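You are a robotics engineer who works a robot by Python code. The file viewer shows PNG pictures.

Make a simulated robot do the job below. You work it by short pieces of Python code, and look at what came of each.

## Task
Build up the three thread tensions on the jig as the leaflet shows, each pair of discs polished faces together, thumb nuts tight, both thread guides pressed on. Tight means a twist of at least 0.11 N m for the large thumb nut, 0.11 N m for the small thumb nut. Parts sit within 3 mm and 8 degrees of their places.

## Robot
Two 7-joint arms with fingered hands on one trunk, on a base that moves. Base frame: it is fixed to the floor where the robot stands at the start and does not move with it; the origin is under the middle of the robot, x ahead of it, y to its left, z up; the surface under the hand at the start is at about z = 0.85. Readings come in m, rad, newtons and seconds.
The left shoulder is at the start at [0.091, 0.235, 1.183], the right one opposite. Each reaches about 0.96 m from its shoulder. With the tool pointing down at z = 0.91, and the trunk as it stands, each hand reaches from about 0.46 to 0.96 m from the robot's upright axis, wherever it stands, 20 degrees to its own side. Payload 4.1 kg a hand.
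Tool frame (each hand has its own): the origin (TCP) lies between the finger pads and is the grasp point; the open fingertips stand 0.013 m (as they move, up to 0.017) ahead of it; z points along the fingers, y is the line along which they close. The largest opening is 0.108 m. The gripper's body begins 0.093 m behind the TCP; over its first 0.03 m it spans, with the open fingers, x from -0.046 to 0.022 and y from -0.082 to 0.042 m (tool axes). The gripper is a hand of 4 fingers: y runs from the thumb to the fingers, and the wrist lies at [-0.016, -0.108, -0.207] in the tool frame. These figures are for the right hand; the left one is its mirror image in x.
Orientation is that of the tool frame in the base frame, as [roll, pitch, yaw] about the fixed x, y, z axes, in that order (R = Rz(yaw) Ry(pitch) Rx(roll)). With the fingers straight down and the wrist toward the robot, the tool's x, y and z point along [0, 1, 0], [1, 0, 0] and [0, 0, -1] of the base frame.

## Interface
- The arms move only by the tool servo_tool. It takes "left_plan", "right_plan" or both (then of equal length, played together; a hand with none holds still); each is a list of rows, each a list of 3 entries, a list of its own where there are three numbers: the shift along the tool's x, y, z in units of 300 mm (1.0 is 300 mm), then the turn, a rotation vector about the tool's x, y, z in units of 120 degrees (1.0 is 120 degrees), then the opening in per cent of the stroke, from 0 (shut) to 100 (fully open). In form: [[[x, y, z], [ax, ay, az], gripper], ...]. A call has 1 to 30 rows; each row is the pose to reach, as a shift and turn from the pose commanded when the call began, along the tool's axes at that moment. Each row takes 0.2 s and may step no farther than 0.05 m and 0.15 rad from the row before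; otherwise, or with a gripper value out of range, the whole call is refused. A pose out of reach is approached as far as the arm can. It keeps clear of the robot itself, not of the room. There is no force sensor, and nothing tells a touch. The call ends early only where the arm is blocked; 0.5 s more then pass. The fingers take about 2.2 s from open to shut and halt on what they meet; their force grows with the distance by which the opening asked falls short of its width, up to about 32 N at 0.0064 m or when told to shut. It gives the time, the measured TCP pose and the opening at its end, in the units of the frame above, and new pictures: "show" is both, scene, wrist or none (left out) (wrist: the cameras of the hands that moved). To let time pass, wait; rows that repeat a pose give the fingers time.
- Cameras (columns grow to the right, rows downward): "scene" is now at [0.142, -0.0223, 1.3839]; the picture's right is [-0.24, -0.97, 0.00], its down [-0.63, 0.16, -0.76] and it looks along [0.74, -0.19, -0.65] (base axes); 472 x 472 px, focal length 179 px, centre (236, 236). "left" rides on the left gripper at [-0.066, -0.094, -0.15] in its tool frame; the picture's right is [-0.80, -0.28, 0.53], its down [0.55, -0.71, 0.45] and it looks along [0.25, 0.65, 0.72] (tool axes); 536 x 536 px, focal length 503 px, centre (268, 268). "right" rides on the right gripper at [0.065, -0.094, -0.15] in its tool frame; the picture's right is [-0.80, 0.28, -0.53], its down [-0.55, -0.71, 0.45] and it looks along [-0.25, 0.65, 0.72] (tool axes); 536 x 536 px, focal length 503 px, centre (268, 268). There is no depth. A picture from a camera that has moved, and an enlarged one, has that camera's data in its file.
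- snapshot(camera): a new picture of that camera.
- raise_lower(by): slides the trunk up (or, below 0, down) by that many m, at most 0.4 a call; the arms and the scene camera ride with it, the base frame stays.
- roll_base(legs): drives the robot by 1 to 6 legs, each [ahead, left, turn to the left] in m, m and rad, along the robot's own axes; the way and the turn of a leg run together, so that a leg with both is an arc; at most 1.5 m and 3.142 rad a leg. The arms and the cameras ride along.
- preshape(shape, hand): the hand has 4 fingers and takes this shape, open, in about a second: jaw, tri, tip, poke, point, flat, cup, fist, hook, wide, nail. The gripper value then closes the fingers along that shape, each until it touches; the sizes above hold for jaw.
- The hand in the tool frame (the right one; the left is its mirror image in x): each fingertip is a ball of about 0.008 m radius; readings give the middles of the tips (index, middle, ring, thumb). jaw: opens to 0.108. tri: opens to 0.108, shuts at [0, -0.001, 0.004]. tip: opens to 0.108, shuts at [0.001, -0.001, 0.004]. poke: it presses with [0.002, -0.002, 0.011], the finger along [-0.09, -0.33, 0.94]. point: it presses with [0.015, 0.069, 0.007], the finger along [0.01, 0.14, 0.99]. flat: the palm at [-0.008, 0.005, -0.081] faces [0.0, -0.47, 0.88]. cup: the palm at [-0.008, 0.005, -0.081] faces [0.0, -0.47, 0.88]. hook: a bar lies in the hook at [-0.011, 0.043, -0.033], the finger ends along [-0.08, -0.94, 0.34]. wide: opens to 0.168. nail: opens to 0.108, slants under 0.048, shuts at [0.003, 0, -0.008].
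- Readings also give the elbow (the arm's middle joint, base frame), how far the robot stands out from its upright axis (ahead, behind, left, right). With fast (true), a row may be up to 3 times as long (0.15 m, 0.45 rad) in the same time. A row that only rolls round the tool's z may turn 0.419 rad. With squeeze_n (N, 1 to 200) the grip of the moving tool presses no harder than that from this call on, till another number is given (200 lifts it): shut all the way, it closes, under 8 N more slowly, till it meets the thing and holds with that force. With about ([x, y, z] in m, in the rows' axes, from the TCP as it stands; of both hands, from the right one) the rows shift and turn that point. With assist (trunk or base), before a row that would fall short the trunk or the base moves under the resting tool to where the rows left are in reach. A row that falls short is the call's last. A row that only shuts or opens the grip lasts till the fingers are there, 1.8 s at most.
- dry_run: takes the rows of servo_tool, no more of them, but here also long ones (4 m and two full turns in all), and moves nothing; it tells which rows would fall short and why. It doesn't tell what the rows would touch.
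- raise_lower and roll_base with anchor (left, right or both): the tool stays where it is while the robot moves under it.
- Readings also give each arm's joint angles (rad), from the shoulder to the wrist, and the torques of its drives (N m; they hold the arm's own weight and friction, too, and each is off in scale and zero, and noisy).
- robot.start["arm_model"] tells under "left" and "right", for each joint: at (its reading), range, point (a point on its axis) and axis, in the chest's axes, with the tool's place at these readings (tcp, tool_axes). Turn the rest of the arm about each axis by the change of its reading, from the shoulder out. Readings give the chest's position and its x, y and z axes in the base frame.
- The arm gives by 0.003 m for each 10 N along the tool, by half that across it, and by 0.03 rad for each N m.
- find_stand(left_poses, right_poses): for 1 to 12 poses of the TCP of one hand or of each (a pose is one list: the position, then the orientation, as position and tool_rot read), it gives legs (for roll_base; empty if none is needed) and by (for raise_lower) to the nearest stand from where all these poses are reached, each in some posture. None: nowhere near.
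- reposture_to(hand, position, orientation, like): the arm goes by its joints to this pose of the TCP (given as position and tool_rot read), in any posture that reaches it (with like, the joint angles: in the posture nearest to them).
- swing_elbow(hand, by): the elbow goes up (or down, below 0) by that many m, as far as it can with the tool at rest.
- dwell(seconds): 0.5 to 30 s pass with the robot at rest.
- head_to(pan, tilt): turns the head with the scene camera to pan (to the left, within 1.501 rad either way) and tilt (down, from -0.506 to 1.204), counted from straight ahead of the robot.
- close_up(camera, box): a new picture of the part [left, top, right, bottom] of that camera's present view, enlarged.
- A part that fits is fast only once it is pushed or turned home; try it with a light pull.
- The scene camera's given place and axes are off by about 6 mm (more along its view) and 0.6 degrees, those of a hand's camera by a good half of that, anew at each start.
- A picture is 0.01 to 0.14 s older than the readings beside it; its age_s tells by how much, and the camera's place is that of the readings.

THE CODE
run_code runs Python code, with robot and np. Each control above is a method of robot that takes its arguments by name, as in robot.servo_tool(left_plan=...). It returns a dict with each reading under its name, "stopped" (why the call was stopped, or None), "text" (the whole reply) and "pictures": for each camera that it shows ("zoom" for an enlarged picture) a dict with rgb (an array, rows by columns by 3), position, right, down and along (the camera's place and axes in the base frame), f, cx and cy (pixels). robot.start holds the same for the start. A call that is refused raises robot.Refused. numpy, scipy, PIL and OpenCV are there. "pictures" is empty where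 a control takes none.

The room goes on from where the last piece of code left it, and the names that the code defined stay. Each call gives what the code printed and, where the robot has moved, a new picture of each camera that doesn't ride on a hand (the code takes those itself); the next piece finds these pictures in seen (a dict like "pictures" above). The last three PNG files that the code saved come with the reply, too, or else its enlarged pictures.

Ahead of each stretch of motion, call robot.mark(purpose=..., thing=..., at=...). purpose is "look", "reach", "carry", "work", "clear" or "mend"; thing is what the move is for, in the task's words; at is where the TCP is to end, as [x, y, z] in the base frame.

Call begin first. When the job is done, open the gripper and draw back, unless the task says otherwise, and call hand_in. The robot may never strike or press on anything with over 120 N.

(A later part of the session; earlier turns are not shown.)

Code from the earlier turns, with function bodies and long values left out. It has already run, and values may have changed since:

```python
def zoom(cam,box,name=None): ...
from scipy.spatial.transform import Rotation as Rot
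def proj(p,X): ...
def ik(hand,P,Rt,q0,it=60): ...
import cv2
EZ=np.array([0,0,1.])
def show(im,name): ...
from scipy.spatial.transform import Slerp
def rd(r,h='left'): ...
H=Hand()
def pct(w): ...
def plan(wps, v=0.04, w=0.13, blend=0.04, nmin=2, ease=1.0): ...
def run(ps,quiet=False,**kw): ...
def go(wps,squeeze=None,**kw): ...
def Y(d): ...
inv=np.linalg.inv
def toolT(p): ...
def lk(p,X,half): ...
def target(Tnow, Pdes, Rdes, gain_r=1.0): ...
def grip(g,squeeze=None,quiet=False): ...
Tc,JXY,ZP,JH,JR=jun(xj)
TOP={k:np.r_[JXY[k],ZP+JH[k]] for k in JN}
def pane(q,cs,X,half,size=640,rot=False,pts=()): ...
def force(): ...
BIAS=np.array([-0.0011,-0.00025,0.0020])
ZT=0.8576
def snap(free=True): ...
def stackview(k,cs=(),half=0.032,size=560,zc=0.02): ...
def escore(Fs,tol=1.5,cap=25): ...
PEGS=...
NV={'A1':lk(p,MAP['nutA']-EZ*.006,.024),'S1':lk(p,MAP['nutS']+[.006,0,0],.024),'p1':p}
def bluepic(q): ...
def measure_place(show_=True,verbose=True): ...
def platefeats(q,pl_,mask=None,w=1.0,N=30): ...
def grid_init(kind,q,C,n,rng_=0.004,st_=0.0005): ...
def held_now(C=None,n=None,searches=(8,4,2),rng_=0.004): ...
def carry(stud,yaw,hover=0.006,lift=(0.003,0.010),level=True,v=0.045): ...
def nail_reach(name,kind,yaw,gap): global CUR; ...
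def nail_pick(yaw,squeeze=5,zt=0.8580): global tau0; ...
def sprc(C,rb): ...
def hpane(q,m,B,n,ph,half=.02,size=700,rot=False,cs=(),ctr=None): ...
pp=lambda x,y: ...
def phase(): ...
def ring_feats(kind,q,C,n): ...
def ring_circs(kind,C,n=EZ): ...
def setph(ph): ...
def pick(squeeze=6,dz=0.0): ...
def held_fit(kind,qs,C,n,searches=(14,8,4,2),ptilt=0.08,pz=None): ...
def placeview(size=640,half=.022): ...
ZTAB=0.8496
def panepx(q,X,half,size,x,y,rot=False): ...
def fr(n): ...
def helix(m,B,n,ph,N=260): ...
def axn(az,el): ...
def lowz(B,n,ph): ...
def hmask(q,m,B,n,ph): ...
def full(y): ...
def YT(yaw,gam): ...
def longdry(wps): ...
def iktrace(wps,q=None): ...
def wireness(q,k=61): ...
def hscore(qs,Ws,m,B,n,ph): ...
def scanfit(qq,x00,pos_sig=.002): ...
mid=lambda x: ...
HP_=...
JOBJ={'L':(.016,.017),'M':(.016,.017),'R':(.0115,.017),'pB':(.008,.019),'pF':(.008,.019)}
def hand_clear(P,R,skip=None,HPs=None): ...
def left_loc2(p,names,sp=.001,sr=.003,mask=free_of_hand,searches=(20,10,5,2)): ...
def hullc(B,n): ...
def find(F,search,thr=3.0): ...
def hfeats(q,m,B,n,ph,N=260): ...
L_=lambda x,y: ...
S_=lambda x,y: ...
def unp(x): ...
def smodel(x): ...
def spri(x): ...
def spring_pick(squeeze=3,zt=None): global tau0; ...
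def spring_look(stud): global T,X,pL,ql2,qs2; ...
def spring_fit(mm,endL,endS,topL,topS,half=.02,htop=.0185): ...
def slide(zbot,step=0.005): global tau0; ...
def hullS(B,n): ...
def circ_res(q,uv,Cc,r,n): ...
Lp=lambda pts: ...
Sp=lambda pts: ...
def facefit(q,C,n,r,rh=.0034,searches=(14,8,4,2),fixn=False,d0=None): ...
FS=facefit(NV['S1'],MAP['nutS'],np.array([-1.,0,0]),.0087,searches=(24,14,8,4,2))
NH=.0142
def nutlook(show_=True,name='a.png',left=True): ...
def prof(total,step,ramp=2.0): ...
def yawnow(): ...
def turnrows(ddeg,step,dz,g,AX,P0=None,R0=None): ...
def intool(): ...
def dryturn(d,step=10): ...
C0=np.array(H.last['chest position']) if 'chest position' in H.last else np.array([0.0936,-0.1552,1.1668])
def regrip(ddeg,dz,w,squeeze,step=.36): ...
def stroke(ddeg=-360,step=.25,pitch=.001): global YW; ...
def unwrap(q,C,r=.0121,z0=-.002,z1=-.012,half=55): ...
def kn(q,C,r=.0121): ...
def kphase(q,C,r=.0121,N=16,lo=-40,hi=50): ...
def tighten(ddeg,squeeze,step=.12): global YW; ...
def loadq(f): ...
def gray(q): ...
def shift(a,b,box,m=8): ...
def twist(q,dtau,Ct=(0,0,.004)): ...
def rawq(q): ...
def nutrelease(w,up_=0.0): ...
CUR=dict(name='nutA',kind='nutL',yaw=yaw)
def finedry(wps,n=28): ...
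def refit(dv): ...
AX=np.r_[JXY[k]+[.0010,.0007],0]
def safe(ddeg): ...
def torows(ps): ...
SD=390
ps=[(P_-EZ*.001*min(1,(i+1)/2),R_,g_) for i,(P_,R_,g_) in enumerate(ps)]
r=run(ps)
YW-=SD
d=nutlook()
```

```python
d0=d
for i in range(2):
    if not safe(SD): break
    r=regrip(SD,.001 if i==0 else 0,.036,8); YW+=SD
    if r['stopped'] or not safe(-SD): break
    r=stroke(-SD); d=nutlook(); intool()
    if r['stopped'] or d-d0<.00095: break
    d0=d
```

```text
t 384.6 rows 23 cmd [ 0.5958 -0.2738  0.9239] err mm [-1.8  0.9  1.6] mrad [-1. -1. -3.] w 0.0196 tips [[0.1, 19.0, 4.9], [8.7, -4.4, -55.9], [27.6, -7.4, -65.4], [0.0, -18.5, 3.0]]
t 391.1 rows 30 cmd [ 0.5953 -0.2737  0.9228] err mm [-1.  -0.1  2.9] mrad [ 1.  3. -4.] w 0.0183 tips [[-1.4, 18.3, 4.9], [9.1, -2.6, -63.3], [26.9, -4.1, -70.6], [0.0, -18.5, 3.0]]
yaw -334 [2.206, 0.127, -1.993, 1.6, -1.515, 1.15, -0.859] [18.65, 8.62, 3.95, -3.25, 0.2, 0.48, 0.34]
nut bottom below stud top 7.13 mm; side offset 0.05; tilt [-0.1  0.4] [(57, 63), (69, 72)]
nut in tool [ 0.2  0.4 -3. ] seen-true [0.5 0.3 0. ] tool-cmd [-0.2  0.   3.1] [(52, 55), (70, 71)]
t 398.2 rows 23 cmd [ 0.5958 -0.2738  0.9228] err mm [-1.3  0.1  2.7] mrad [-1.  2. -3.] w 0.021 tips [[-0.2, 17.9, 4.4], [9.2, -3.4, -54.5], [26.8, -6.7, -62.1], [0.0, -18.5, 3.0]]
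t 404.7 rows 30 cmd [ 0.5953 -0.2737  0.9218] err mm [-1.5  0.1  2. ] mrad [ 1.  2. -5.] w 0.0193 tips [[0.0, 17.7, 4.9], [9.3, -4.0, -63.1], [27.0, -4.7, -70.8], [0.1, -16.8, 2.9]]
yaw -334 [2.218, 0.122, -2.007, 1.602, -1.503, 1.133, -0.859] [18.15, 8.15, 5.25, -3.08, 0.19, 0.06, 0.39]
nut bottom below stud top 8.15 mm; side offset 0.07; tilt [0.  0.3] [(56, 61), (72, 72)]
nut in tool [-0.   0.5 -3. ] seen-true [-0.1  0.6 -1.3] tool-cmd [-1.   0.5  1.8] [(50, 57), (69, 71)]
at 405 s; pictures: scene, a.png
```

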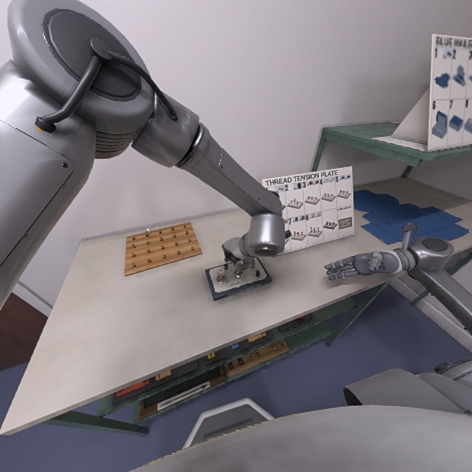

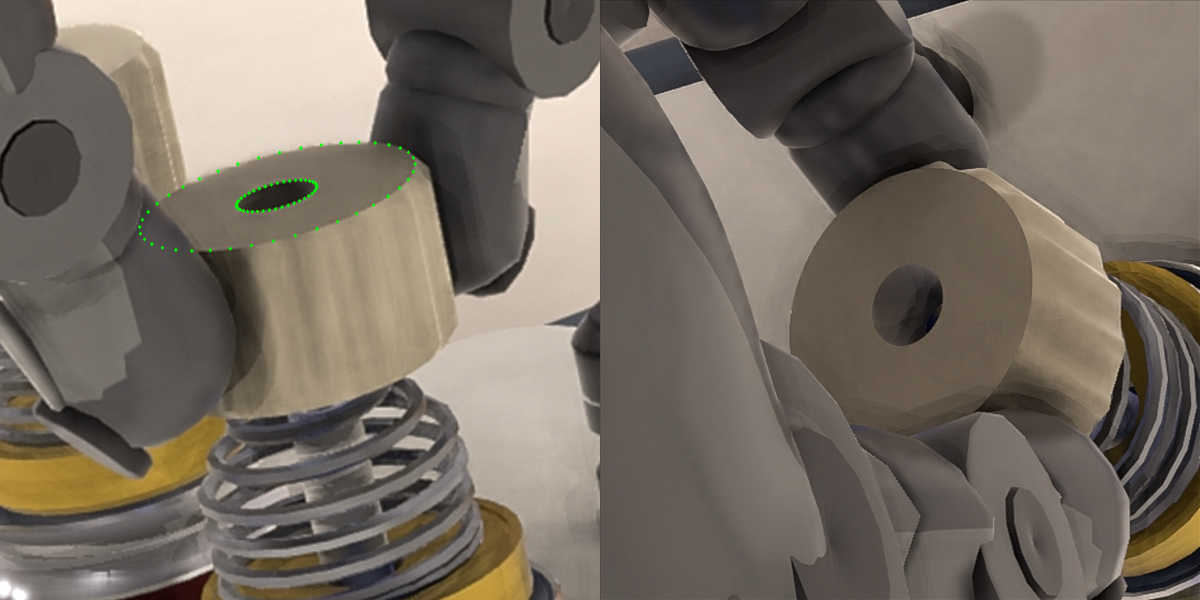

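```python
r=regrip(SD,0,.036,8); YW+=SD
nutlook(False); im0=CUR['img']
if safe(-330):
    r=stroke(-330); d=nutlook(False); Ct=intool()
show(np.vstack([im0,CUR['img']]),'a.png')
```

```text
t 411.6 rows 23 cmd [ 0.5958 -0.2738  0.9218] err mm [-0.3 -0.3  1.5] mrad [-3.  2. -1.] w 0.025 tips [[-0.3, 19.1, 3.6], [9.5, -4.0, -53.9], [27.0, -7.7, -62.3], [0.1, -18.0, 2.7]]
nut bottom below stud top 8.18 mm; side offset 0.16; tilt [-0.2 -0.1] [(39, 41), (47, 52)]
t 417.3 rows 26 cmd [ 0.5962 -0.2737  0.9208] err mm [0.8 0.3 3.2] mrad [3. 5. 1.] w 0.0212 tips [[-0.3, 19.1, 3.6], [9.1, -2.6, -64.1], [27.6, -4.6, -70.8], [0.0, -18.0, 3.2]]
yaw -274 [2.077, -0.003, -2.046, 1.155, -0.998, 1.581, -0.391] [21.21, 8.12, 3.72, -3.88, 0.53, 1.36, 0.2]
nut bottom below stud top 13.49 mm; side offset 0.12; tilt [ 0.6 -3.3] [(12, 25), (33, 51)]
nut in tool [ 0.2  0.4 -2.9] seen-true [2.  0.3 3.3] tool-cmd [0.8 0.  2. ] [(51, 58), (72, 72)]
at 417 s; pictures: scene, a.png
```

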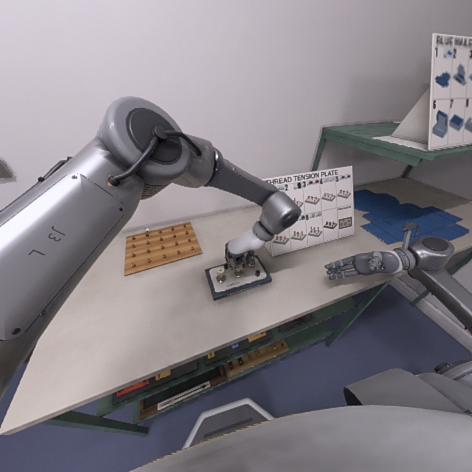

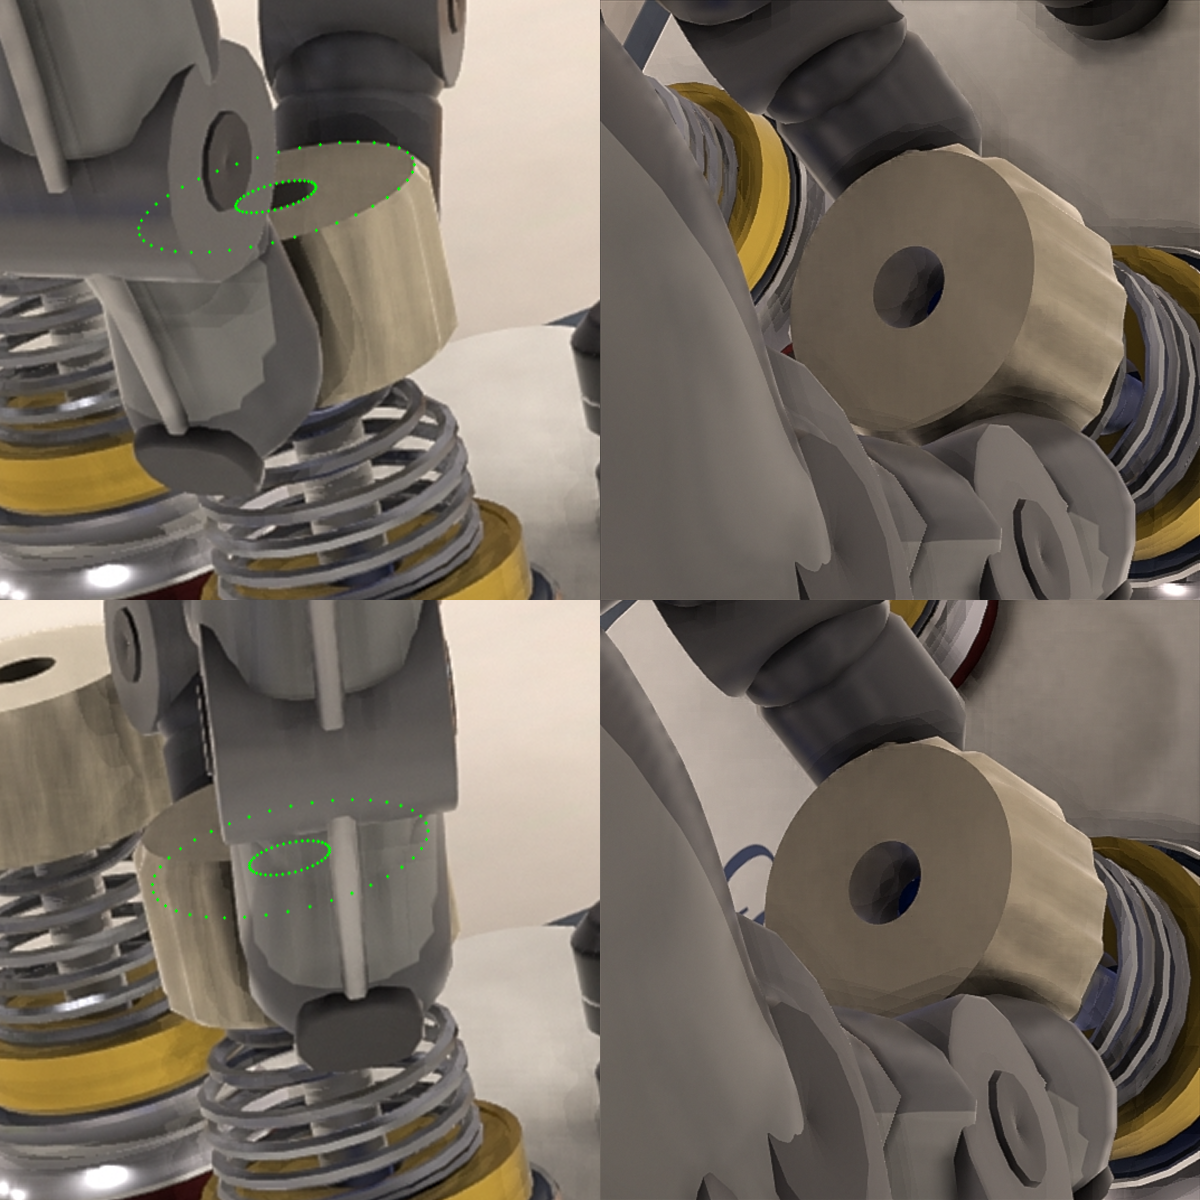

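```python
CUR['C']=np.r_[JXY['M'],TOP['M'][2]-.0091+NH]
def lpane(size=600,half=.02):
    p=snap(False); T=toolT(p); C=CUR['C']; q=lk(p,C,.026); C1=grid_init(CUR['kind'],q,C,EZ,.004); C2,n,info=held_fit(CUR['kind'],[q],C1,EZ,(6,3,2))
    CUR['lq']=(q,C2,T); return pane(q,[],C2-EZ*.004,half,size)
ia=lpane(); ta=np.array(H.last['left_joint torques'])
r=tighten(-34,28,step=.1); tb=np.array(r['left_joint torques']); twist(r['left_joint angles'],tb-ta); intool(); ib=lpane()
show(np.hstack([ia,ib,stackview('M',[],half=.025,size=600,zc=.04)])[:,:1700],'a.png')
```

```text
t 419.7 rows 9 cmd [ 0.5957 -0.2738  0.9208] err mm [-0.5 -0.1  1.5] mrad [-1.  1.  6.] w 0.019 tips [[0.6, 18.1, 3.9], [8.3, -2.8, -62.9], [28.0, -4.9, -70.6], [0.0, -16.1, 3.3]]
yaw -308 [18.42, 8.54, 3.51, -2.67, 0.22, 1.15, 0.09]
F tool [ 0.4 -1.4 -3.9] Mz 0.14 +- 0.09 res [-1.6  1.9  1.4  1.2 -0.3 -0.2  0.1]
nut in tool [-0.2  1.1 -3.2] seen-true [ 0.8  0.7 -0.7] tool-cmd [-0.9  0.1  2.2] [(45, 54), (72, 72)]
at 420 s; pictures: scene, a.png
```

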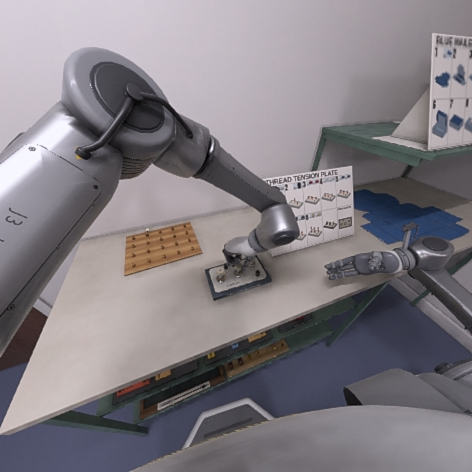

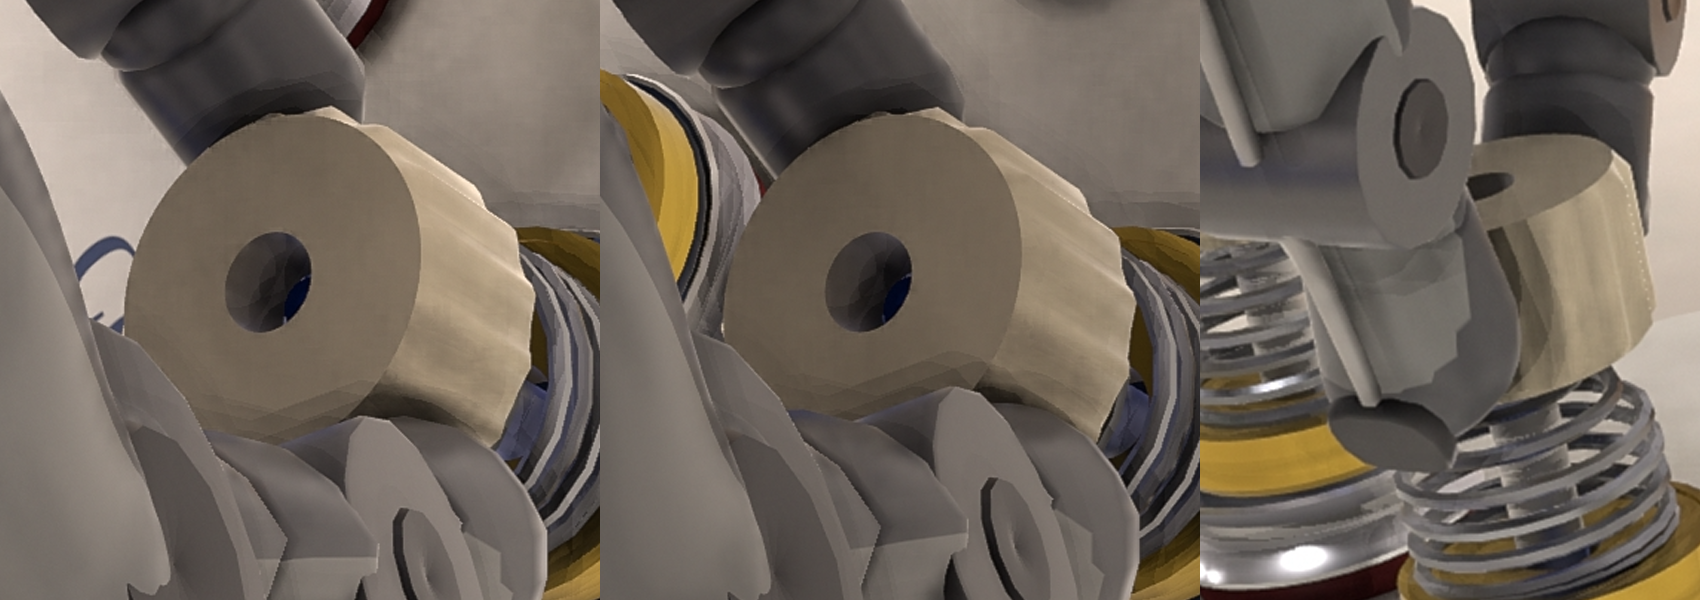

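```python
s0=stackview('M',[],half=.022,size=500,zc=.04)
r=run(turnrows(-11,.1,0,0,AX)); YW-=11; tc=np.array(r['left_joint torques']); print(tc); intool(); ic=lpane()
show(np.hstack([ib,ic,np.vstack([cv2.resize(s0,(300,300)),cv2.resize(stackview('M',[],half=.022,size=500,zc=.04),(300,300))])]),'a.png')
print(nutlook(False))
```

```text
t 421.0 rows 4 cmd [ 0.5955 -0.2738  0.9208] err mm [ 0.4 -1.5  0.9] mrad [ 5. -1.  4.] w 0.019 tips [[-1.2, 18.1, 4.8], [8.3, -2.8, -62.9], [28.0, -4.9, -70.6], [-0.1, -16.3, 2.0]]
[18.76  9.09  2.76 -0.63  0.42  1.38  0.06]
nut in tool [ 0.9  1.1 -3.3] seen-true [ 0.5 -0.3 -1.4] tool-cmd [-0.4 -1.5  1.3] [(51, 61), (72, 72)]
nut bottom below stud top 9.12 mm; side offset 0.12; tilt [-0.1  0.4] [(45, 49), (64, 72)]
0.00911558305398975
at 421 s; pictures: scene, a.png
```

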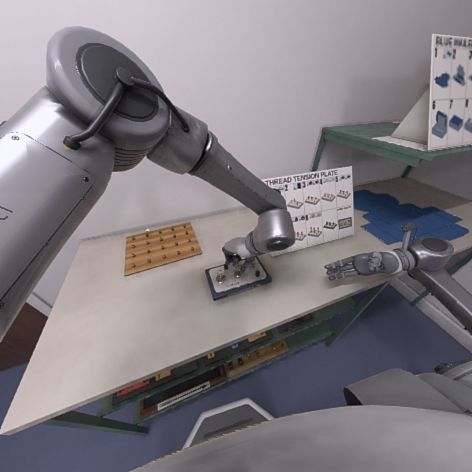

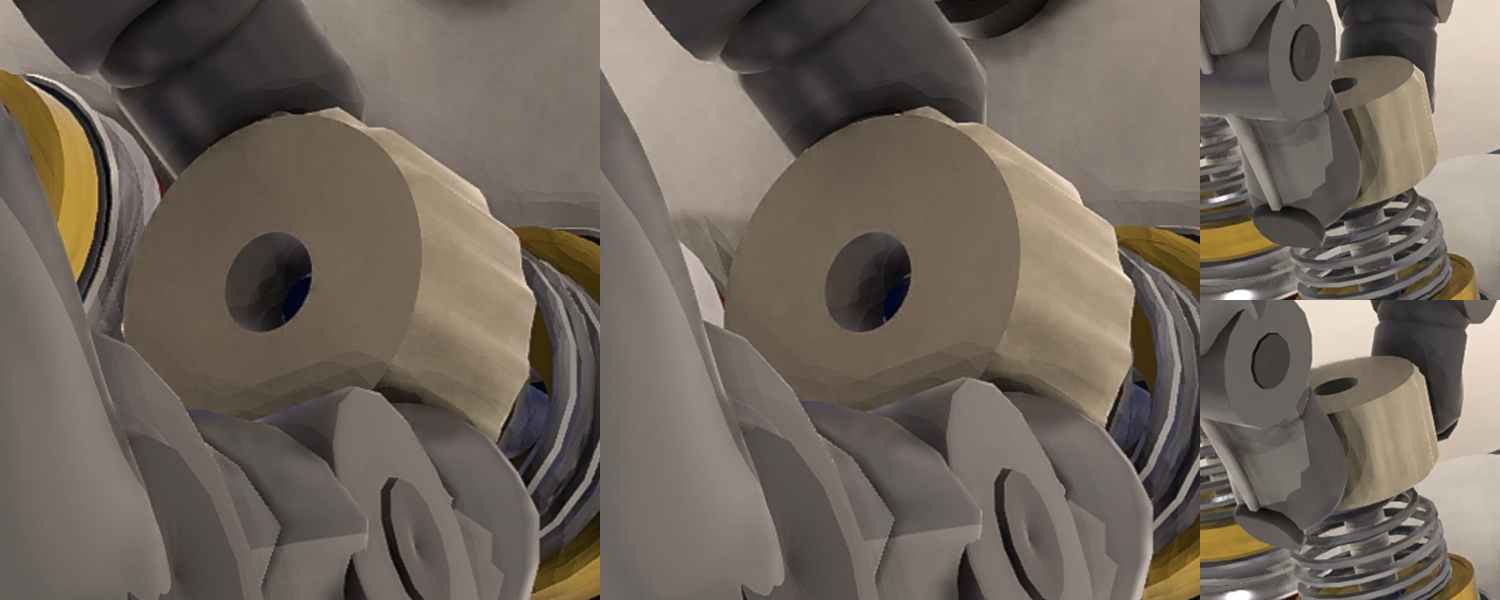

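```python
sh=H.R@np.array([.0006,0,0]); ps=turnrows(-12,.1,0,0,AX); ps=[(P_+sh*(i+1)/len(ps),R_,g_) for i,(P_,R_,g_) in enumerate(ps)]
r=run(ps); YW-=12; td=np.array(r['left_joint torques']); qj=np.array(r['left_joint angles']); print(td); Ct=intool(); id_=lpane()
show(np.hstack([ic,id_]),'a.png'); print(nutlook(False))
```

```text
t 422.5 rows 5 cmd [ 0.595  -0.2732  0.9208] err mm [-1.2 -0.3  2.1] mrad [ 4. -2.  3.] w 0.0192 tips [[-1.2, 18.1, 4.8], [8.3, -2.8, -62.9], [28.0, -4.9, -70.6], [-0.1, -15.1, 1.7]]
[18.12  8.21  2.37 -2.54  0.22  1.41  0.15]
nut in tool [-0.1  1.7 -3.4] seen-true [ 0.6  0.4 -1.1] tool-cmd [-1.1 -0.7  1.5] [(51, 55), (72, 72)]
nut bottom below stud top 9.14 mm; side offset 0.06; tilt [-0.   0.3] [(56, 60), (72, 72)]
0.0091428466884368
at 422 s; pictures: scene, a.png
```

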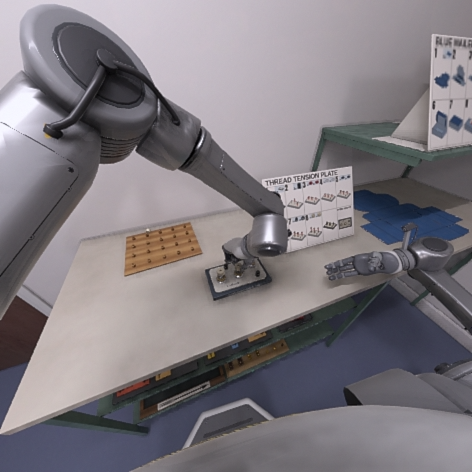

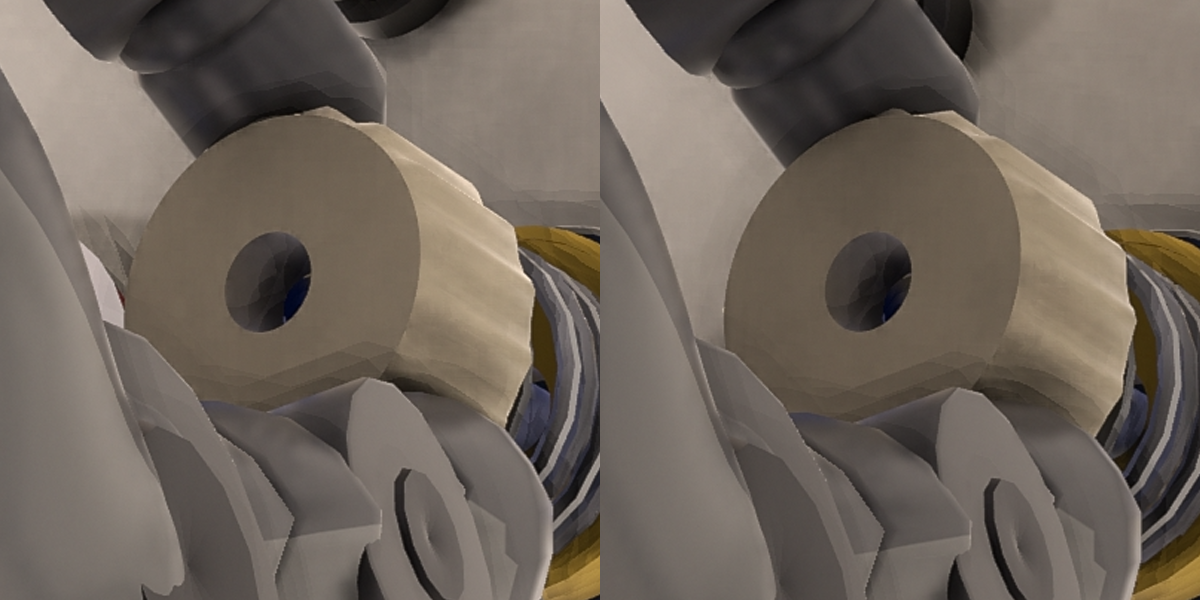

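```python
r=nutrelease(.034); te=np.array(r['left_joint torques']); print(td,te); twist(qj,td-te)
print(nutlook(False)); JOBJ['M']=(.016,.050)
ps_=robot.snapshot(camera='scene')['pictures']['scene']; cS=FS[0]-FS[1]*NH/2; u=proj(ps_,cS); print(u)
z=zoom('scene',[u[0]-18,u[1]-18,u[0]+18,u[1]+18]); 
cs=[(FS[0],.0085,FS[1]),(FS[0]-FS[1]*NH,.0085,FS[1])]+[(np.r_[P_[:2],ZT+.01],.006) for P_ in PEGS]
show(np.hstack([pane(z,cs,cS,.07,700),cv2.resize(CUR['img'][:,:600],(700,700))]),'a.png')
```

```text
t 424.0 rows 1 cmd [ 0.595  -0.2732  0.9208] err mm [-1.7 -0.2  2. ] mrad [3. 0. 3.] w 0.0359 tips [[-0.4, 25.6, 4.3], [9.1, -4.1, -52.4], [26.8, -7.9, -60.9], [1.9, -25.8, 2.8]]
[18.12  8.21  2.37 -2.54  0.22  1.41  0.15] [18.76  8.51  3.43 -4.36 -0.08  0.69  0.39]
F tool [-4.1 -0.4 -0.2] Mz 0.11 +- 0.09 res [ 0.2 -0.3  0.1  0.5 -0.2  0.1  0.2]
nut bottom below stud top 9.02 mm; side offset 0.05; tilt [0.  0.4] [(68, 70), (72, 72)]
0.009015373987784524
[146.86049869 232.16755805]
at 424 s; pictures: scene, a.png
```

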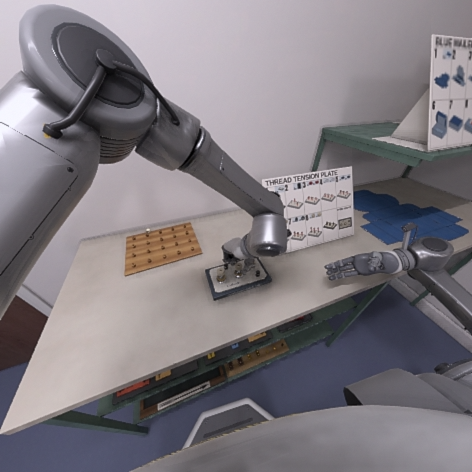

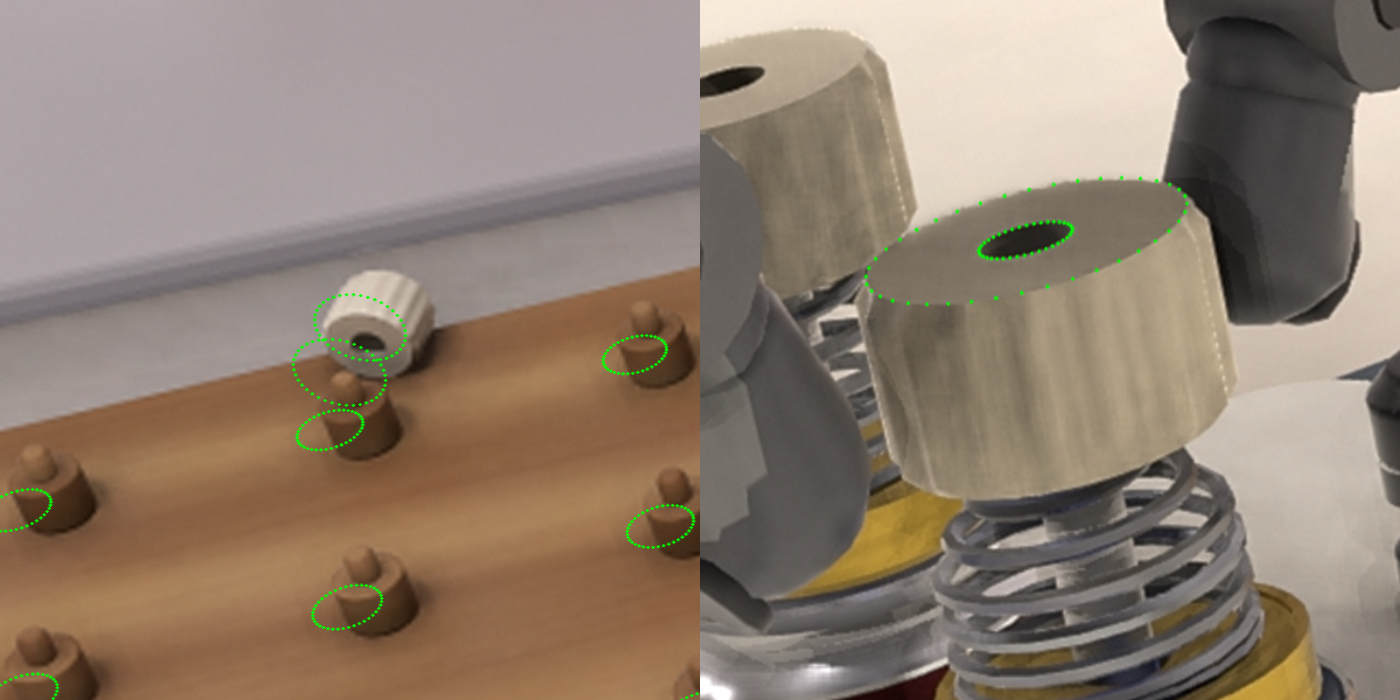

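```python
intool()
nS=FS[1].copy(); nS[2]=0; nS/=np.linalg.norm(nS); cS=FS[0]-nS*NH/2+np.array([-.0014,.0031,0]); cS[2]=ZT+.009
yawS=np.degrees(np.arctan2(-nS[1],-nS[0]))-90-0.9; print(cS,yawS)
def rpath(wps,v=.045,w=.14,blend=.03):
    return plan(wps,v=v,w=w,blend=blend)
for gam in (25,35):
    R1=YT(yawS,gam); P1=cS+EZ*.0015-R1@np.array([0,0,.0036])
    wps=[(np.r_[H.P[:2],.965],Y(-300)),(np.array([.61,-.23,.985]),Y(-215)),(np.array([.73,-.09,.98]),YT(-150,gam*.5)),(P1+np.array([-.03,0,.06]),R1),(P1,R1)]
    print(gam,finedry(wps),hand_clear(P1,R1)); iktrace(wps)
    for psi in (-20,-45):
        Pt=np.array([.63,-.05,ZTAB+.0135]); PR=TOP['R']+EZ*.012
        w2=[(P1+np.array([-.02,0,.06]),R1),(np.array([.70,-.02,.93]),YT(psi-15,gam)),(Pt,YT(psi,gam)),(Pt,YT(psi,-48)),(Pt+EZ*.09,YT(psi,-30)),(PR+EZ*.03,YT(-45,42)),(PR,YT(-45,42)),(PR,Y(30))]
        print(' psi',psi,hand_clear(Pt,YT(psi,gam)),hand_clear(Pt,YT(psi,-48)),hand_clear(PR-EZ*.01,YT(-45,42),skip='R'))
        if gam==25:
            P0,R0=H.P,H.R; q_=np.array(H.last['left_joint angles']); Pp,Rp=H.P,H.R
            for P_,R_ in wps:
                sl=Slerp([0,1],Rot.from_matrix([Rp,R_]))
                for t in np.linspace(0,1,12)[1:]: q_,e=ik('left',Pp+(P_-Pp)*t-C0,sl(t).as_matrix(),q_)
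                Pp,Rp=P_,R_
            H.P,H.R=P1,R1; iktrace(w2,q_); H.P,H.R=P0,R0
```

```text
nut in tool [-1.   1.5 -3.5] seen-true [ 0.9  0.2 -1.1] tool-cmd [-1.   0.   1.5] [(67, 69), (71, 72)]
[0.94339517 0.06731538 0.8666    ] -100.07750290091214
25 ([3, 8, 7, 5, 2], 'every row is in reach') (np.float64(10.0), 'table0')
   [ 2.19  0.08 -1.99  1.35 -1.18  1.45 -0.66] 0.2 elbow [ 0.48 -0.09  1.36] wrist [ 0.53 -0.36  1.17]
   [ 1.99  0.17 -2.11  1.03 -0.52  1.72  0.25] 0.0 elbow [ 0.53 -0.04  1.31] wrist [ 0.69 -0.31  1.19]
   [ 1.78  0.66 -2.14  1.11 -0.2   1.35  0.71] 0.0 elbow [0.54 0.17 1.29] wrist [ 0.81 -0.01  1.19]
   [ 1.53  0.77 -2.12  0.76  0.04  0.97  0.87] 0.0 elbow [0.53 0.23 1.21] wrist [0.86 0.19 1.13]
   [ 1.41  0.52 -2.54  0.35  0.53  1.15  0.74] 3.9 elbow [0.55 0.17 1.13] wrist [0.88 0.19 1.07]
 psi -20 (np.float64(1.8), 'table0') (np.float64(2.5), 'table0') (np.float64(17.3), 'M3')
   [ 1.58  0.71 -2.34  0.72  0.28  1.    0.78] 0.1 elbow [0.54 0.21 1.21] wrist [0.87 0.19 1.13]
   [ 1.94  0.87 -2.31  2.22  0.45 -0.89  1.58] 0.0 elbow [0.5  0.23 1.35] wrist [ 0.57 -0.02  1.12]
   [ 1.81  0.65 -2.26  2.31  0.55 -1.29  1.92] 0.2 elbow [0.54 0.16 1.29] wrist [ 0.5  -0.08  1.06]
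   [ 1.01  1.19 -1.63  1.99  0.09 -0.    2.16] 0.0 elbow [0.4  0.39 1.13] wrist [0.58 0.14 0.99]
   [ 1.69  1.24 -2.13  2.23  0.26 -0.26  2.16] 0.0 elbow [0.43 0.36 1.29] wrist [0.57 0.1  1.12]
   [ 2.47 -0.07 -2.2   1.92  1.06 -0.89  1.74] 0.0 elbow [ 0.4  -0.16  1.41] wrist [ 0.46 -0.35  1.13]
   [ 2.42 -0.11 -2.23  1.89  1.02 -0.91  1.78] 0.0 elbow [ 0.41 -0.16  1.39] wrist [ 0.46 -0.35  1.1 ]
   [ 2.27 -0.01 -2.03  1.71  1.69 -1.1   2.54] 0.0 elbow [ 0.46 -0.13  1.37] wrist [ 0.52 -0.37  1.14]
 psi -45 (np.float64(1.8), 'table0') (np.float64(2.5), 'table0') (np.float64(17.3), 'M3')
   [ 1.58  0.71 -2.34  0.72  0.28  1.    0.78] 0.1 elbow [0.54 0.21 1.21] wrist [0.87 0.19 1.13]
   [ 1.86  1.03 -2.29  2.16  0.21 -0.53  1.27] 0.0 elbow [0.47 0.28 1.33] wrist [0.58 0.04 1.12]
   [ 1.7   0.84 -2.24  2.32  0.19 -1.06  1.55] 0.0 elbow [0.52 0.24 1.27] wrist [ 0.5  -0.02  1.06]
   [ 1.56  0.98 -2.31  1.79  0.62  0.56  1.64] 0.0 elbow [0.49 0.3  1.23] wrist [0.67 0.14 0.99]
   [ 1.9   1.09 -2.4   2.04  0.52  0.26  1.7 ] 0.2 elbow [0.46 0.3  1.34] wrist [0.64 0.11 1.12]
   [ 2.44 -0.05 -2.18  1.92  1.06 -0.93  1.71] 0.0 elbow [ 0.41 -0.15  1.41] wrist [ 0.46 -0.35  1.13]
   [ 2.39 -0.09 -2.21  1.89  1.02 -0.94  1.76] 0.0 elbow [ 0.42 -0.16  1.38] wrist [ 0.46 -0.35  1.1 ]
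   [ 2.24  0.01 -2.    1.71  1.65 -1.14  2.55] 0.0 elbow [ 0.46 -0.12  1.37] wrist [ 0.52 -0.37  1.14]
35 ([3, 8, 7, 5, 2], 'every row is in reach') (np.float64(10.0), 'table0')
   [ 2.19  0.08 -1.99  1.35 -1.18  1.45 -0.66] 0.2 elbow [ 0.48 -0.09  1.36] wrist [ 0.53 -0.36  1.17]
   [ 1.99  0.17 -2.11  1.03 -0.52  1.72  0.25] 0.0 elbow [ 0.53 -0.04  1.31] wrist [ 0.69 -0.31  1.19]
   [ 1.77  0.72 -2.1   1.17 -0.2   1.28  0.66] 0.0 elbow [0.54 0.19 1.29] wrist [0.8  0.   1.18]
   [ 1.49  0.89 -2.    1.    0.01  0.72  0.71] 0.0 elbow [0.51 0.27 1.21] wrist [0.83 0.19 1.11]
   [ 1.37  0.71 -2.    0.68  0.1   0.84  0.63] 0.0 elbow [0.53 0.23 1.14] wrist [0.86 0.19 1.05]
 psi -20 (np.float64(2.0), 'table0') (np.float64(2.5), 'table0') (np.float64(17.3), 'M3')
 psi -45 (np.float64(2.0), 'table0') (np.float64(2.5), 'table0') (np.float64(17.3), 'M3')
at 424 s; pictures: scene, 1056_zoom.png
```

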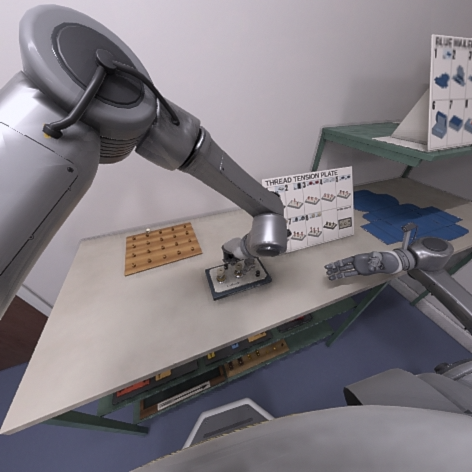

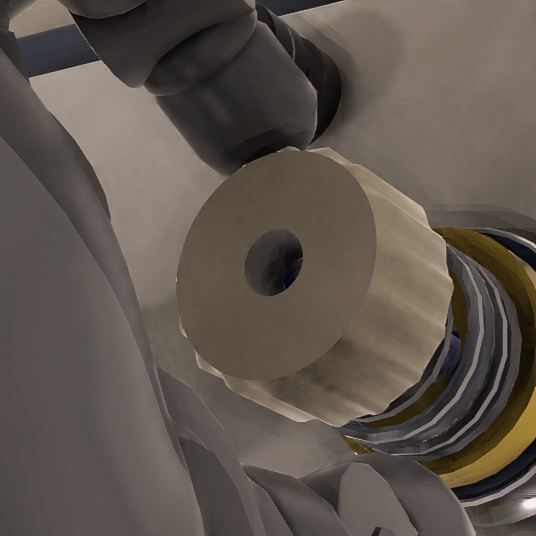

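```python
gam=33; R1=YT(yawS,gam); P1=cS+EZ*.0015-R1@np.array([0,0,.0036]); w=pct(.029)
CUR=dict(name='nutS',kind='nutS',yaw=yawS)
Ph=P1-BIAS+np.array([-.010,0,.022])
wps=[(np.r_[H.P[:2],.962],Y(-300),H.g),(np.array([.615,-.225,.985]),Y(-215),H.g),(np.array([.74,-.08,.975]),YT(-150,gam*.5),w),(Ph+np.array([-.025,-.005,.035]),R1,w),(Ph,R1,w)]
ps=plan(wps,v=.045,w=.19,blend=.02); print(len(ps),[ (round(np.linalg.norm(p_[0][:2]-H.P[:2])*1000,1),round(p_[0][2],3)) for p_ in ps[:7]], min(hand_clear(p_[0]+BIAS,p_[1],skip='M') for p_ in ps[2:]))
txt=robot.dry_run(left_plan=torows(ps[:30]))['text'].split('left fingertips')[0]; print(txt)
if len(ps)<=30 and 'every row' in txt:
    robot.mark(purpose='reach',thing='small thumb nut',at=P1.round(4).tolist())
    r=run(ps,fast=True); print(r['left_joint angles'])
    p=snap(); T=toolT(p); f0=cS+nS*NH/2; q=lk(p,cS,.024); NV['S2']=q
    C1=max(((escore(ring_feats('nutS',q,f0+q['right']*a+q['down']*b,nS)[:2],tol=3.5),a,b) for a in np.arange(-.007,.0071,.0006) for b in np.arange(-.007,.0071,.0006)))
    F=facefit(q,f0+q['right']*C1[1]+q['down']*C1[2],nS,.00823); print(F,(F[0]-f0)*1000)
    c,n,r_,rh,_=F
    show(np.hstack([pane(q,[(c,r_,n),(c,rh,n),(c-n*NH,.0085,n)],cS,.022,700),cv2.resize(p['rgb'],(700,700))]),'a.png')
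```

```text
25 [(np.float64(0.0), np.float64(0.924)), (np.float64(0.0), np.float64(0.935)), (np.float64(0.7), np.float64(0.949)), (np.float64(5.8), np.float64(0.961)), (np.float64(9.6), np.float64(0.965)), (np.float64(14.6), np.float64(0.968)), (np.float64(20.9), np.float64(0.971))] (np.float64(29.6), 'M3')
every row is in reach

t 429.5 rows 25 cmd [0.9326 0.0679 0.8911] err mm [-1.1  2.1  0.8] mrad [-1.  3.  0.] w 0.0291 tips [[0.1, 22.0, 3.6], [9.2, -4.2, -51.1], [26.9, -8.3, -59.3], [1.8, -23.6, 3.6]]
[1.433, 0.787, -2.007, 0.808, 0.045, 0.819, 0.696]
(array([0.93778697, 0.06875578, 0.86744882]), array([-0.98520787,  0.17132588,  0.00359101]), np.float64(0.008171778477203224), np.float64(0.003387962939641453), [(83, 88), (41, 46)]) [1.40091024 0.30798738 0.84882042]
at 429 s; pictures: scene, a.png
```

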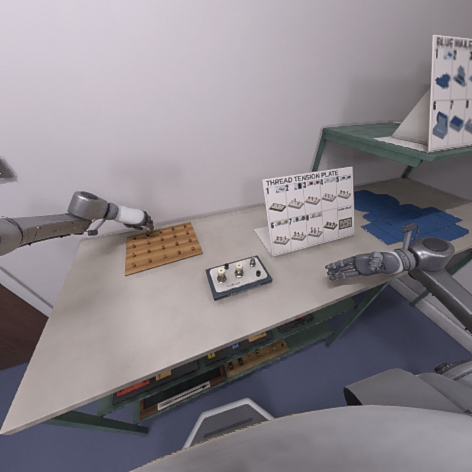

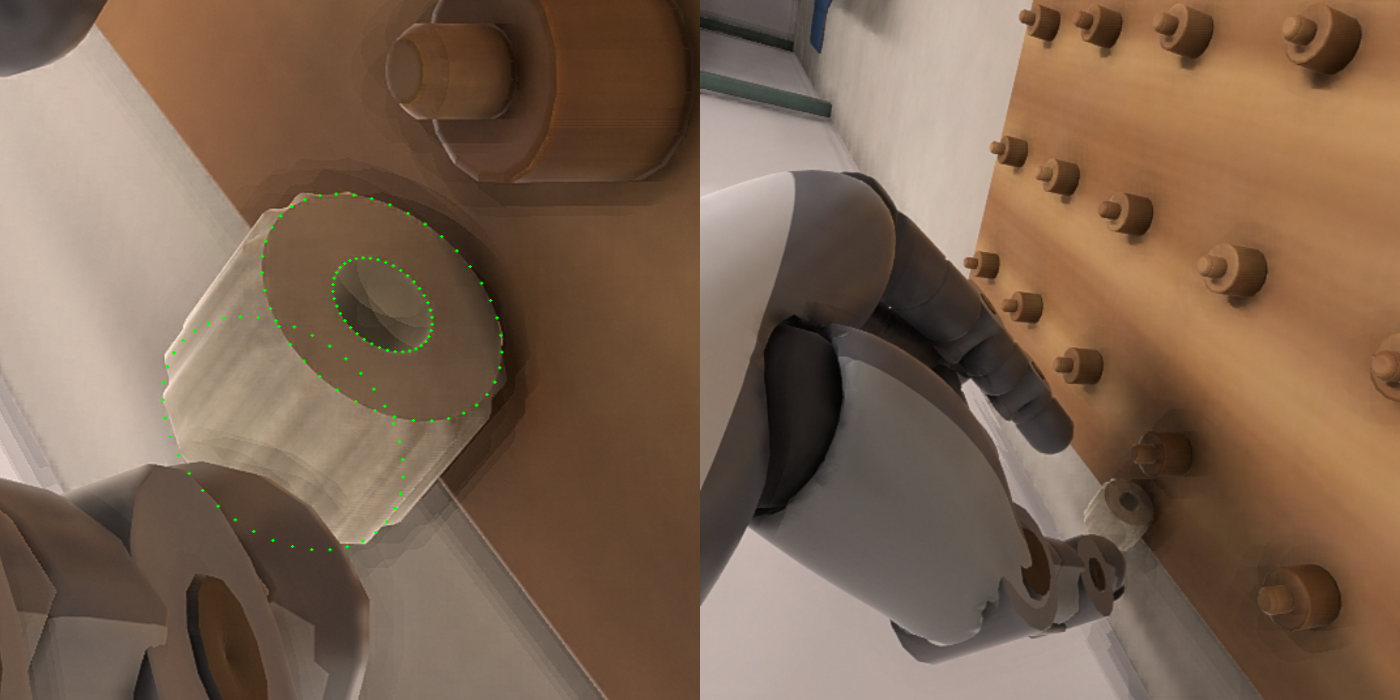

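```python
nS=F[1].copy(); nS[2]=0; nS/=np.linalg.norm(nS); cS=F[0]-nS*NH/2+q['along']*.0005; yawS=np.degrees(np.arctan2(-nS[1],-nS[0]))-90
R1=YT(yawS,gam); Pd=cS+EZ*.0011-R1@np.array([0,-.0002,.0036]); P,R=target(T,Pd,R1,gain_r=0.0); print(cS,yawS,P)
robot.mark(purpose='reach',thing='small thumb nut',at=Pd.round(4).tolist())
tau0=np.array(H.last['left_joint torques'])
r=go([(P+np.array([-.002,0,.010]),R,H.g),(P,R,H.g)],v=0.012,blend=0.004)
e=rd(r)[0]-H.P-BIAS; print(force())
def facenow(c,n,rng_=.003,size=600):
    p=snap(); T=toolT(p); q=lk(p,c-n*.005,.024)
    b=max(((escore(ring_feats('nutS',q,c+q['right']*a+q['down']*b,n)[:2],tol=3.5),a,b) for a in np.arange(-rng_,rng_+1e-6,.0005) for b in np.arange(-rng_,rng_+1e-6,.0005)))
    c1=c+q['right']*b[1]+q['down']*b[2]; F=facefit(q,c1,n,.0082,searches=(8,4,2)); c,n,r_,rh,info=F
    c=q['position']+(c-q['position'])*.0082/r_
    CUR.update(T=T,Ft=(inv(T)@np.r_[c,1])[:3],fnt=T[:3,:3].T@n,Fw=c,fnw=n)
    print('face r %.2f'%(r_*1000),'centre in tool',((CUR['Ft']-CUR['fnt']*NH/2)*1000).round(1),'n world',n.round(3),'n tool',CUR['fnt'].round(3),info)
    CUR['img']=pane(q,[(c,.0082,n),(c,.0034,n),(c-n*NH,.0085,n)],c-n*.005,.022,size); return c,n
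if not r['stopped'] and e[2]<.003:
    r=grip(0,squeeze=7); facenow(cS+nS*NH/2,nS); show(CUR['img'],'a.png')
```

```text
[0.94502066 0.06716595 0.86721728] -99.86498143682603 [0.94416295 0.06702329 0.86966629]
t 431.2 rows 5 cmd [0.9442 0.067  0.8697] err mm [-1.6 -0.1  0.8] mrad [-2.  2. -5.] w 0.0291 tips [[0.1, 22.0, 3.6], [9.2, -4.2, -51.1], [26.9, -8.3, -59.3], [1.8, -23.6, 3.6]]
[ 0.5 -0.8 -0.6]
t 432.7 rows 1 cmd [0.9442 0.067  0.8697] err mm [-1.6 -0.   0.7] mrad [-2.  2. -5.] w 0.0135 tips [[-1.6, 13.8, 4.6], [8.6, -3.2, -56.2], [26.6, -7.2, -63.4], [-0.7, -15.8, 3.2]]
face r 8.23 centre in tool [-2.4 -1.   4.4] n world [-0.986  0.165 -0.002] n tool [-0.84   0.011 -0.543] [(81, 89), (46, 47)]
at 433 s; pictures: scene, a.png
```

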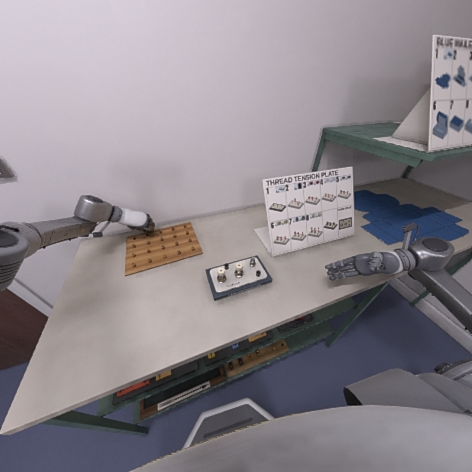

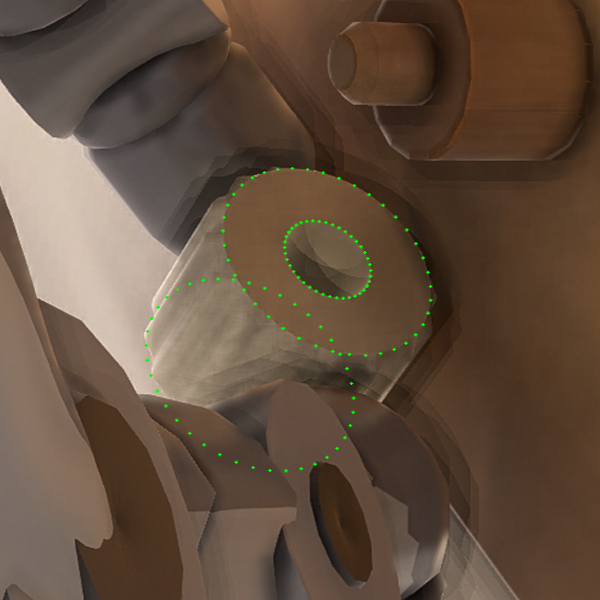

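```python
ct=CUR['Ft']-CUR['fnt']*NH/2; psi=-45; R2=YT(psi,gam); cT=np.array([.635,-.075,ZTAB+.0088]); P2=cT-R2@ct-BIAS
wps=[(H.P+np.array([-.004,0,.012]),H.R,0),(H.P+np.array([-.03,-.005,.05]),H.R,0),(np.array([.66,-.065,.925]),YT(psi-3,gam),0),(P2+EZ*.016,R2,0)]
ps=plan(wps,v=.04,w=.12,blend=.015)+[(P2+EZ*z,R2,0) for z in (.009,.004,.0012,-.0004,-.001)]
print(len(ps),min(hand_clear(p_[0]+BIAS,p_[1]) for p_ in ps[4:-6]))
txt=robot.dry_run(left_plan=torows(ps))['text'].split('left fingertips')[0]; print(txt)
if 'every row' in txt:
    robot.mark(purpose='carry',thing='small thumb nut',at=(P2+BIAS).round(4).tolist())
    r=run(ps); print(r['left_joint angles']); p=snap(); T=toolT(p)
    c,n=facenow((T@np.r_[CUR['Ft'],1])[:3],T[:3,:3]@CUR['fnt']); print('centre over table',(c-n*NH/2)[2]-ZTAB); show(CUR['img'],'a.png')
```

```text
18 (np.float64(26.6), 'table0')
every row is in reach

t 436.8 rows 18 cmd [ 0.6365 -0.0758  0.8604] err mm [-0.9 -0.9  2.9] mrad [-2.  4.  2.] w 0.0116 tips [[-1.0, 13.2, 3.6], [9.1, -4.2, -59.1], [26.9, -6.8, -66.0], [0.0, -16.1, 4.0]]
[1.684, 0.71, -2.192, 2.318, 0.25, -1.274, 1.518]
face r 8.18 centre in tool [-2.  -0.8  5. ] n world [-0.72  -0.694  0.002] n tool [-0.84  -0.021 -0.543] [(82, 86), (36, 44)]
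centre over table 0.007703104973022401
at 437 s; pictures: scene, a.png
```

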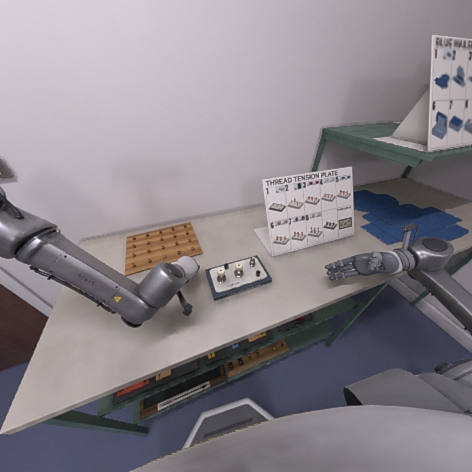

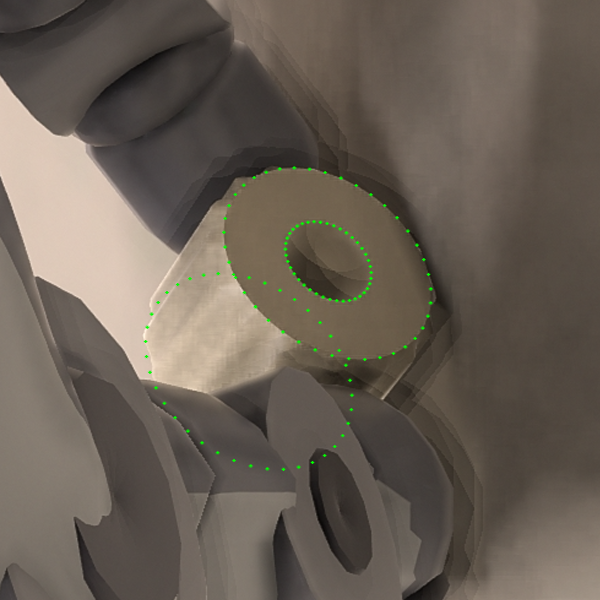

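```python
cN=c-n*NH/2; cN[2]=ZTAB+.0088; tN=-n.copy(); tN[2]=0; tN/=np.linalg.norm(tN); psi=np.degrees(np.arctan2(tN[1],tN[0]))-90; bt=np.array([-.0003,-.0004,.0036]); w=pct(.026); g2=-48
B0=H.P+H.R@bt; B1=cN+EZ*.0016+tN*.0005-BIAS
ps=[(H.P,H.R,w)]
for s in prof(np.radians(gam-g2),.14):
    R_=YT(-45+(psi+45)*s,gam+(g2-gam)*s); ps.append((B0+(B1-B0)*s+EZ*.0025*np.sin(np.pi*min(1,s*1.0))**.5-R_@bt if s<1 else B1-R_@bt,R_,w))
print(len(ps),psi,[hand_clear(p_[0]+BIAS,p_[1]) for p_ in ps[::3]], hand_clear(ps[-1][0]+BIAS,ps[-1][1],HPs=HP_[2:]))
txt=robot.dry_run(left_plan=torows(ps))['text'].split('left fingertips')[0]; print(txt)
if 'every row' in txt:
    robot.mark(purpose='reach',thing='small thumb nut',at=(ps[-1][0]+BIAS).round(4).tolist())
    tau0=np.array(H.last['left_joint torques']); r=run(ps); print(r['left_joint angles'])
    c,n=facenow(cN+tN*NH/2,tN,.005,700); print((c-n*NH/2-cN)*1000); show(CUR['img'],'a.png')
```

```text
14 -46.03496240820266 [(np.float64(1.3), 'table0'), (np.float64(3.3), 'table0'), (np.float64(4.0), 'table0'), (np.float64(3.8), 'table0'), (np.float64(2.2), 'table0')] (np.float64(10.3), 'table1')
every row is in reach

t 440.8 rows 14 cmd [ 0.6395 -0.0726  0.8602] err mm [-2.8  1.9  3.3] mrad [-2.  3.  4.] w 0.0276 tips [[0.9, 20.2, 3.4], [9.9, -4.4, -51.2], [27.4, -8.4, -59.5], [1.3, -20.9, 3.1]]
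[1.592, 0.932, -2.314, 1.782, 0.681, 0.56, 1.616]
face r 7.96 centre in tool [ 1.6  1.7 11. ] n world [ 0.746  0.666 -0.004] n tool [ 0.669  0.041 -0.742] [(82, 86), (46, 48)]
[-1.56675741 -3.78999602 -4.29474003]
at 441 s; pictures: scene, a.png
```

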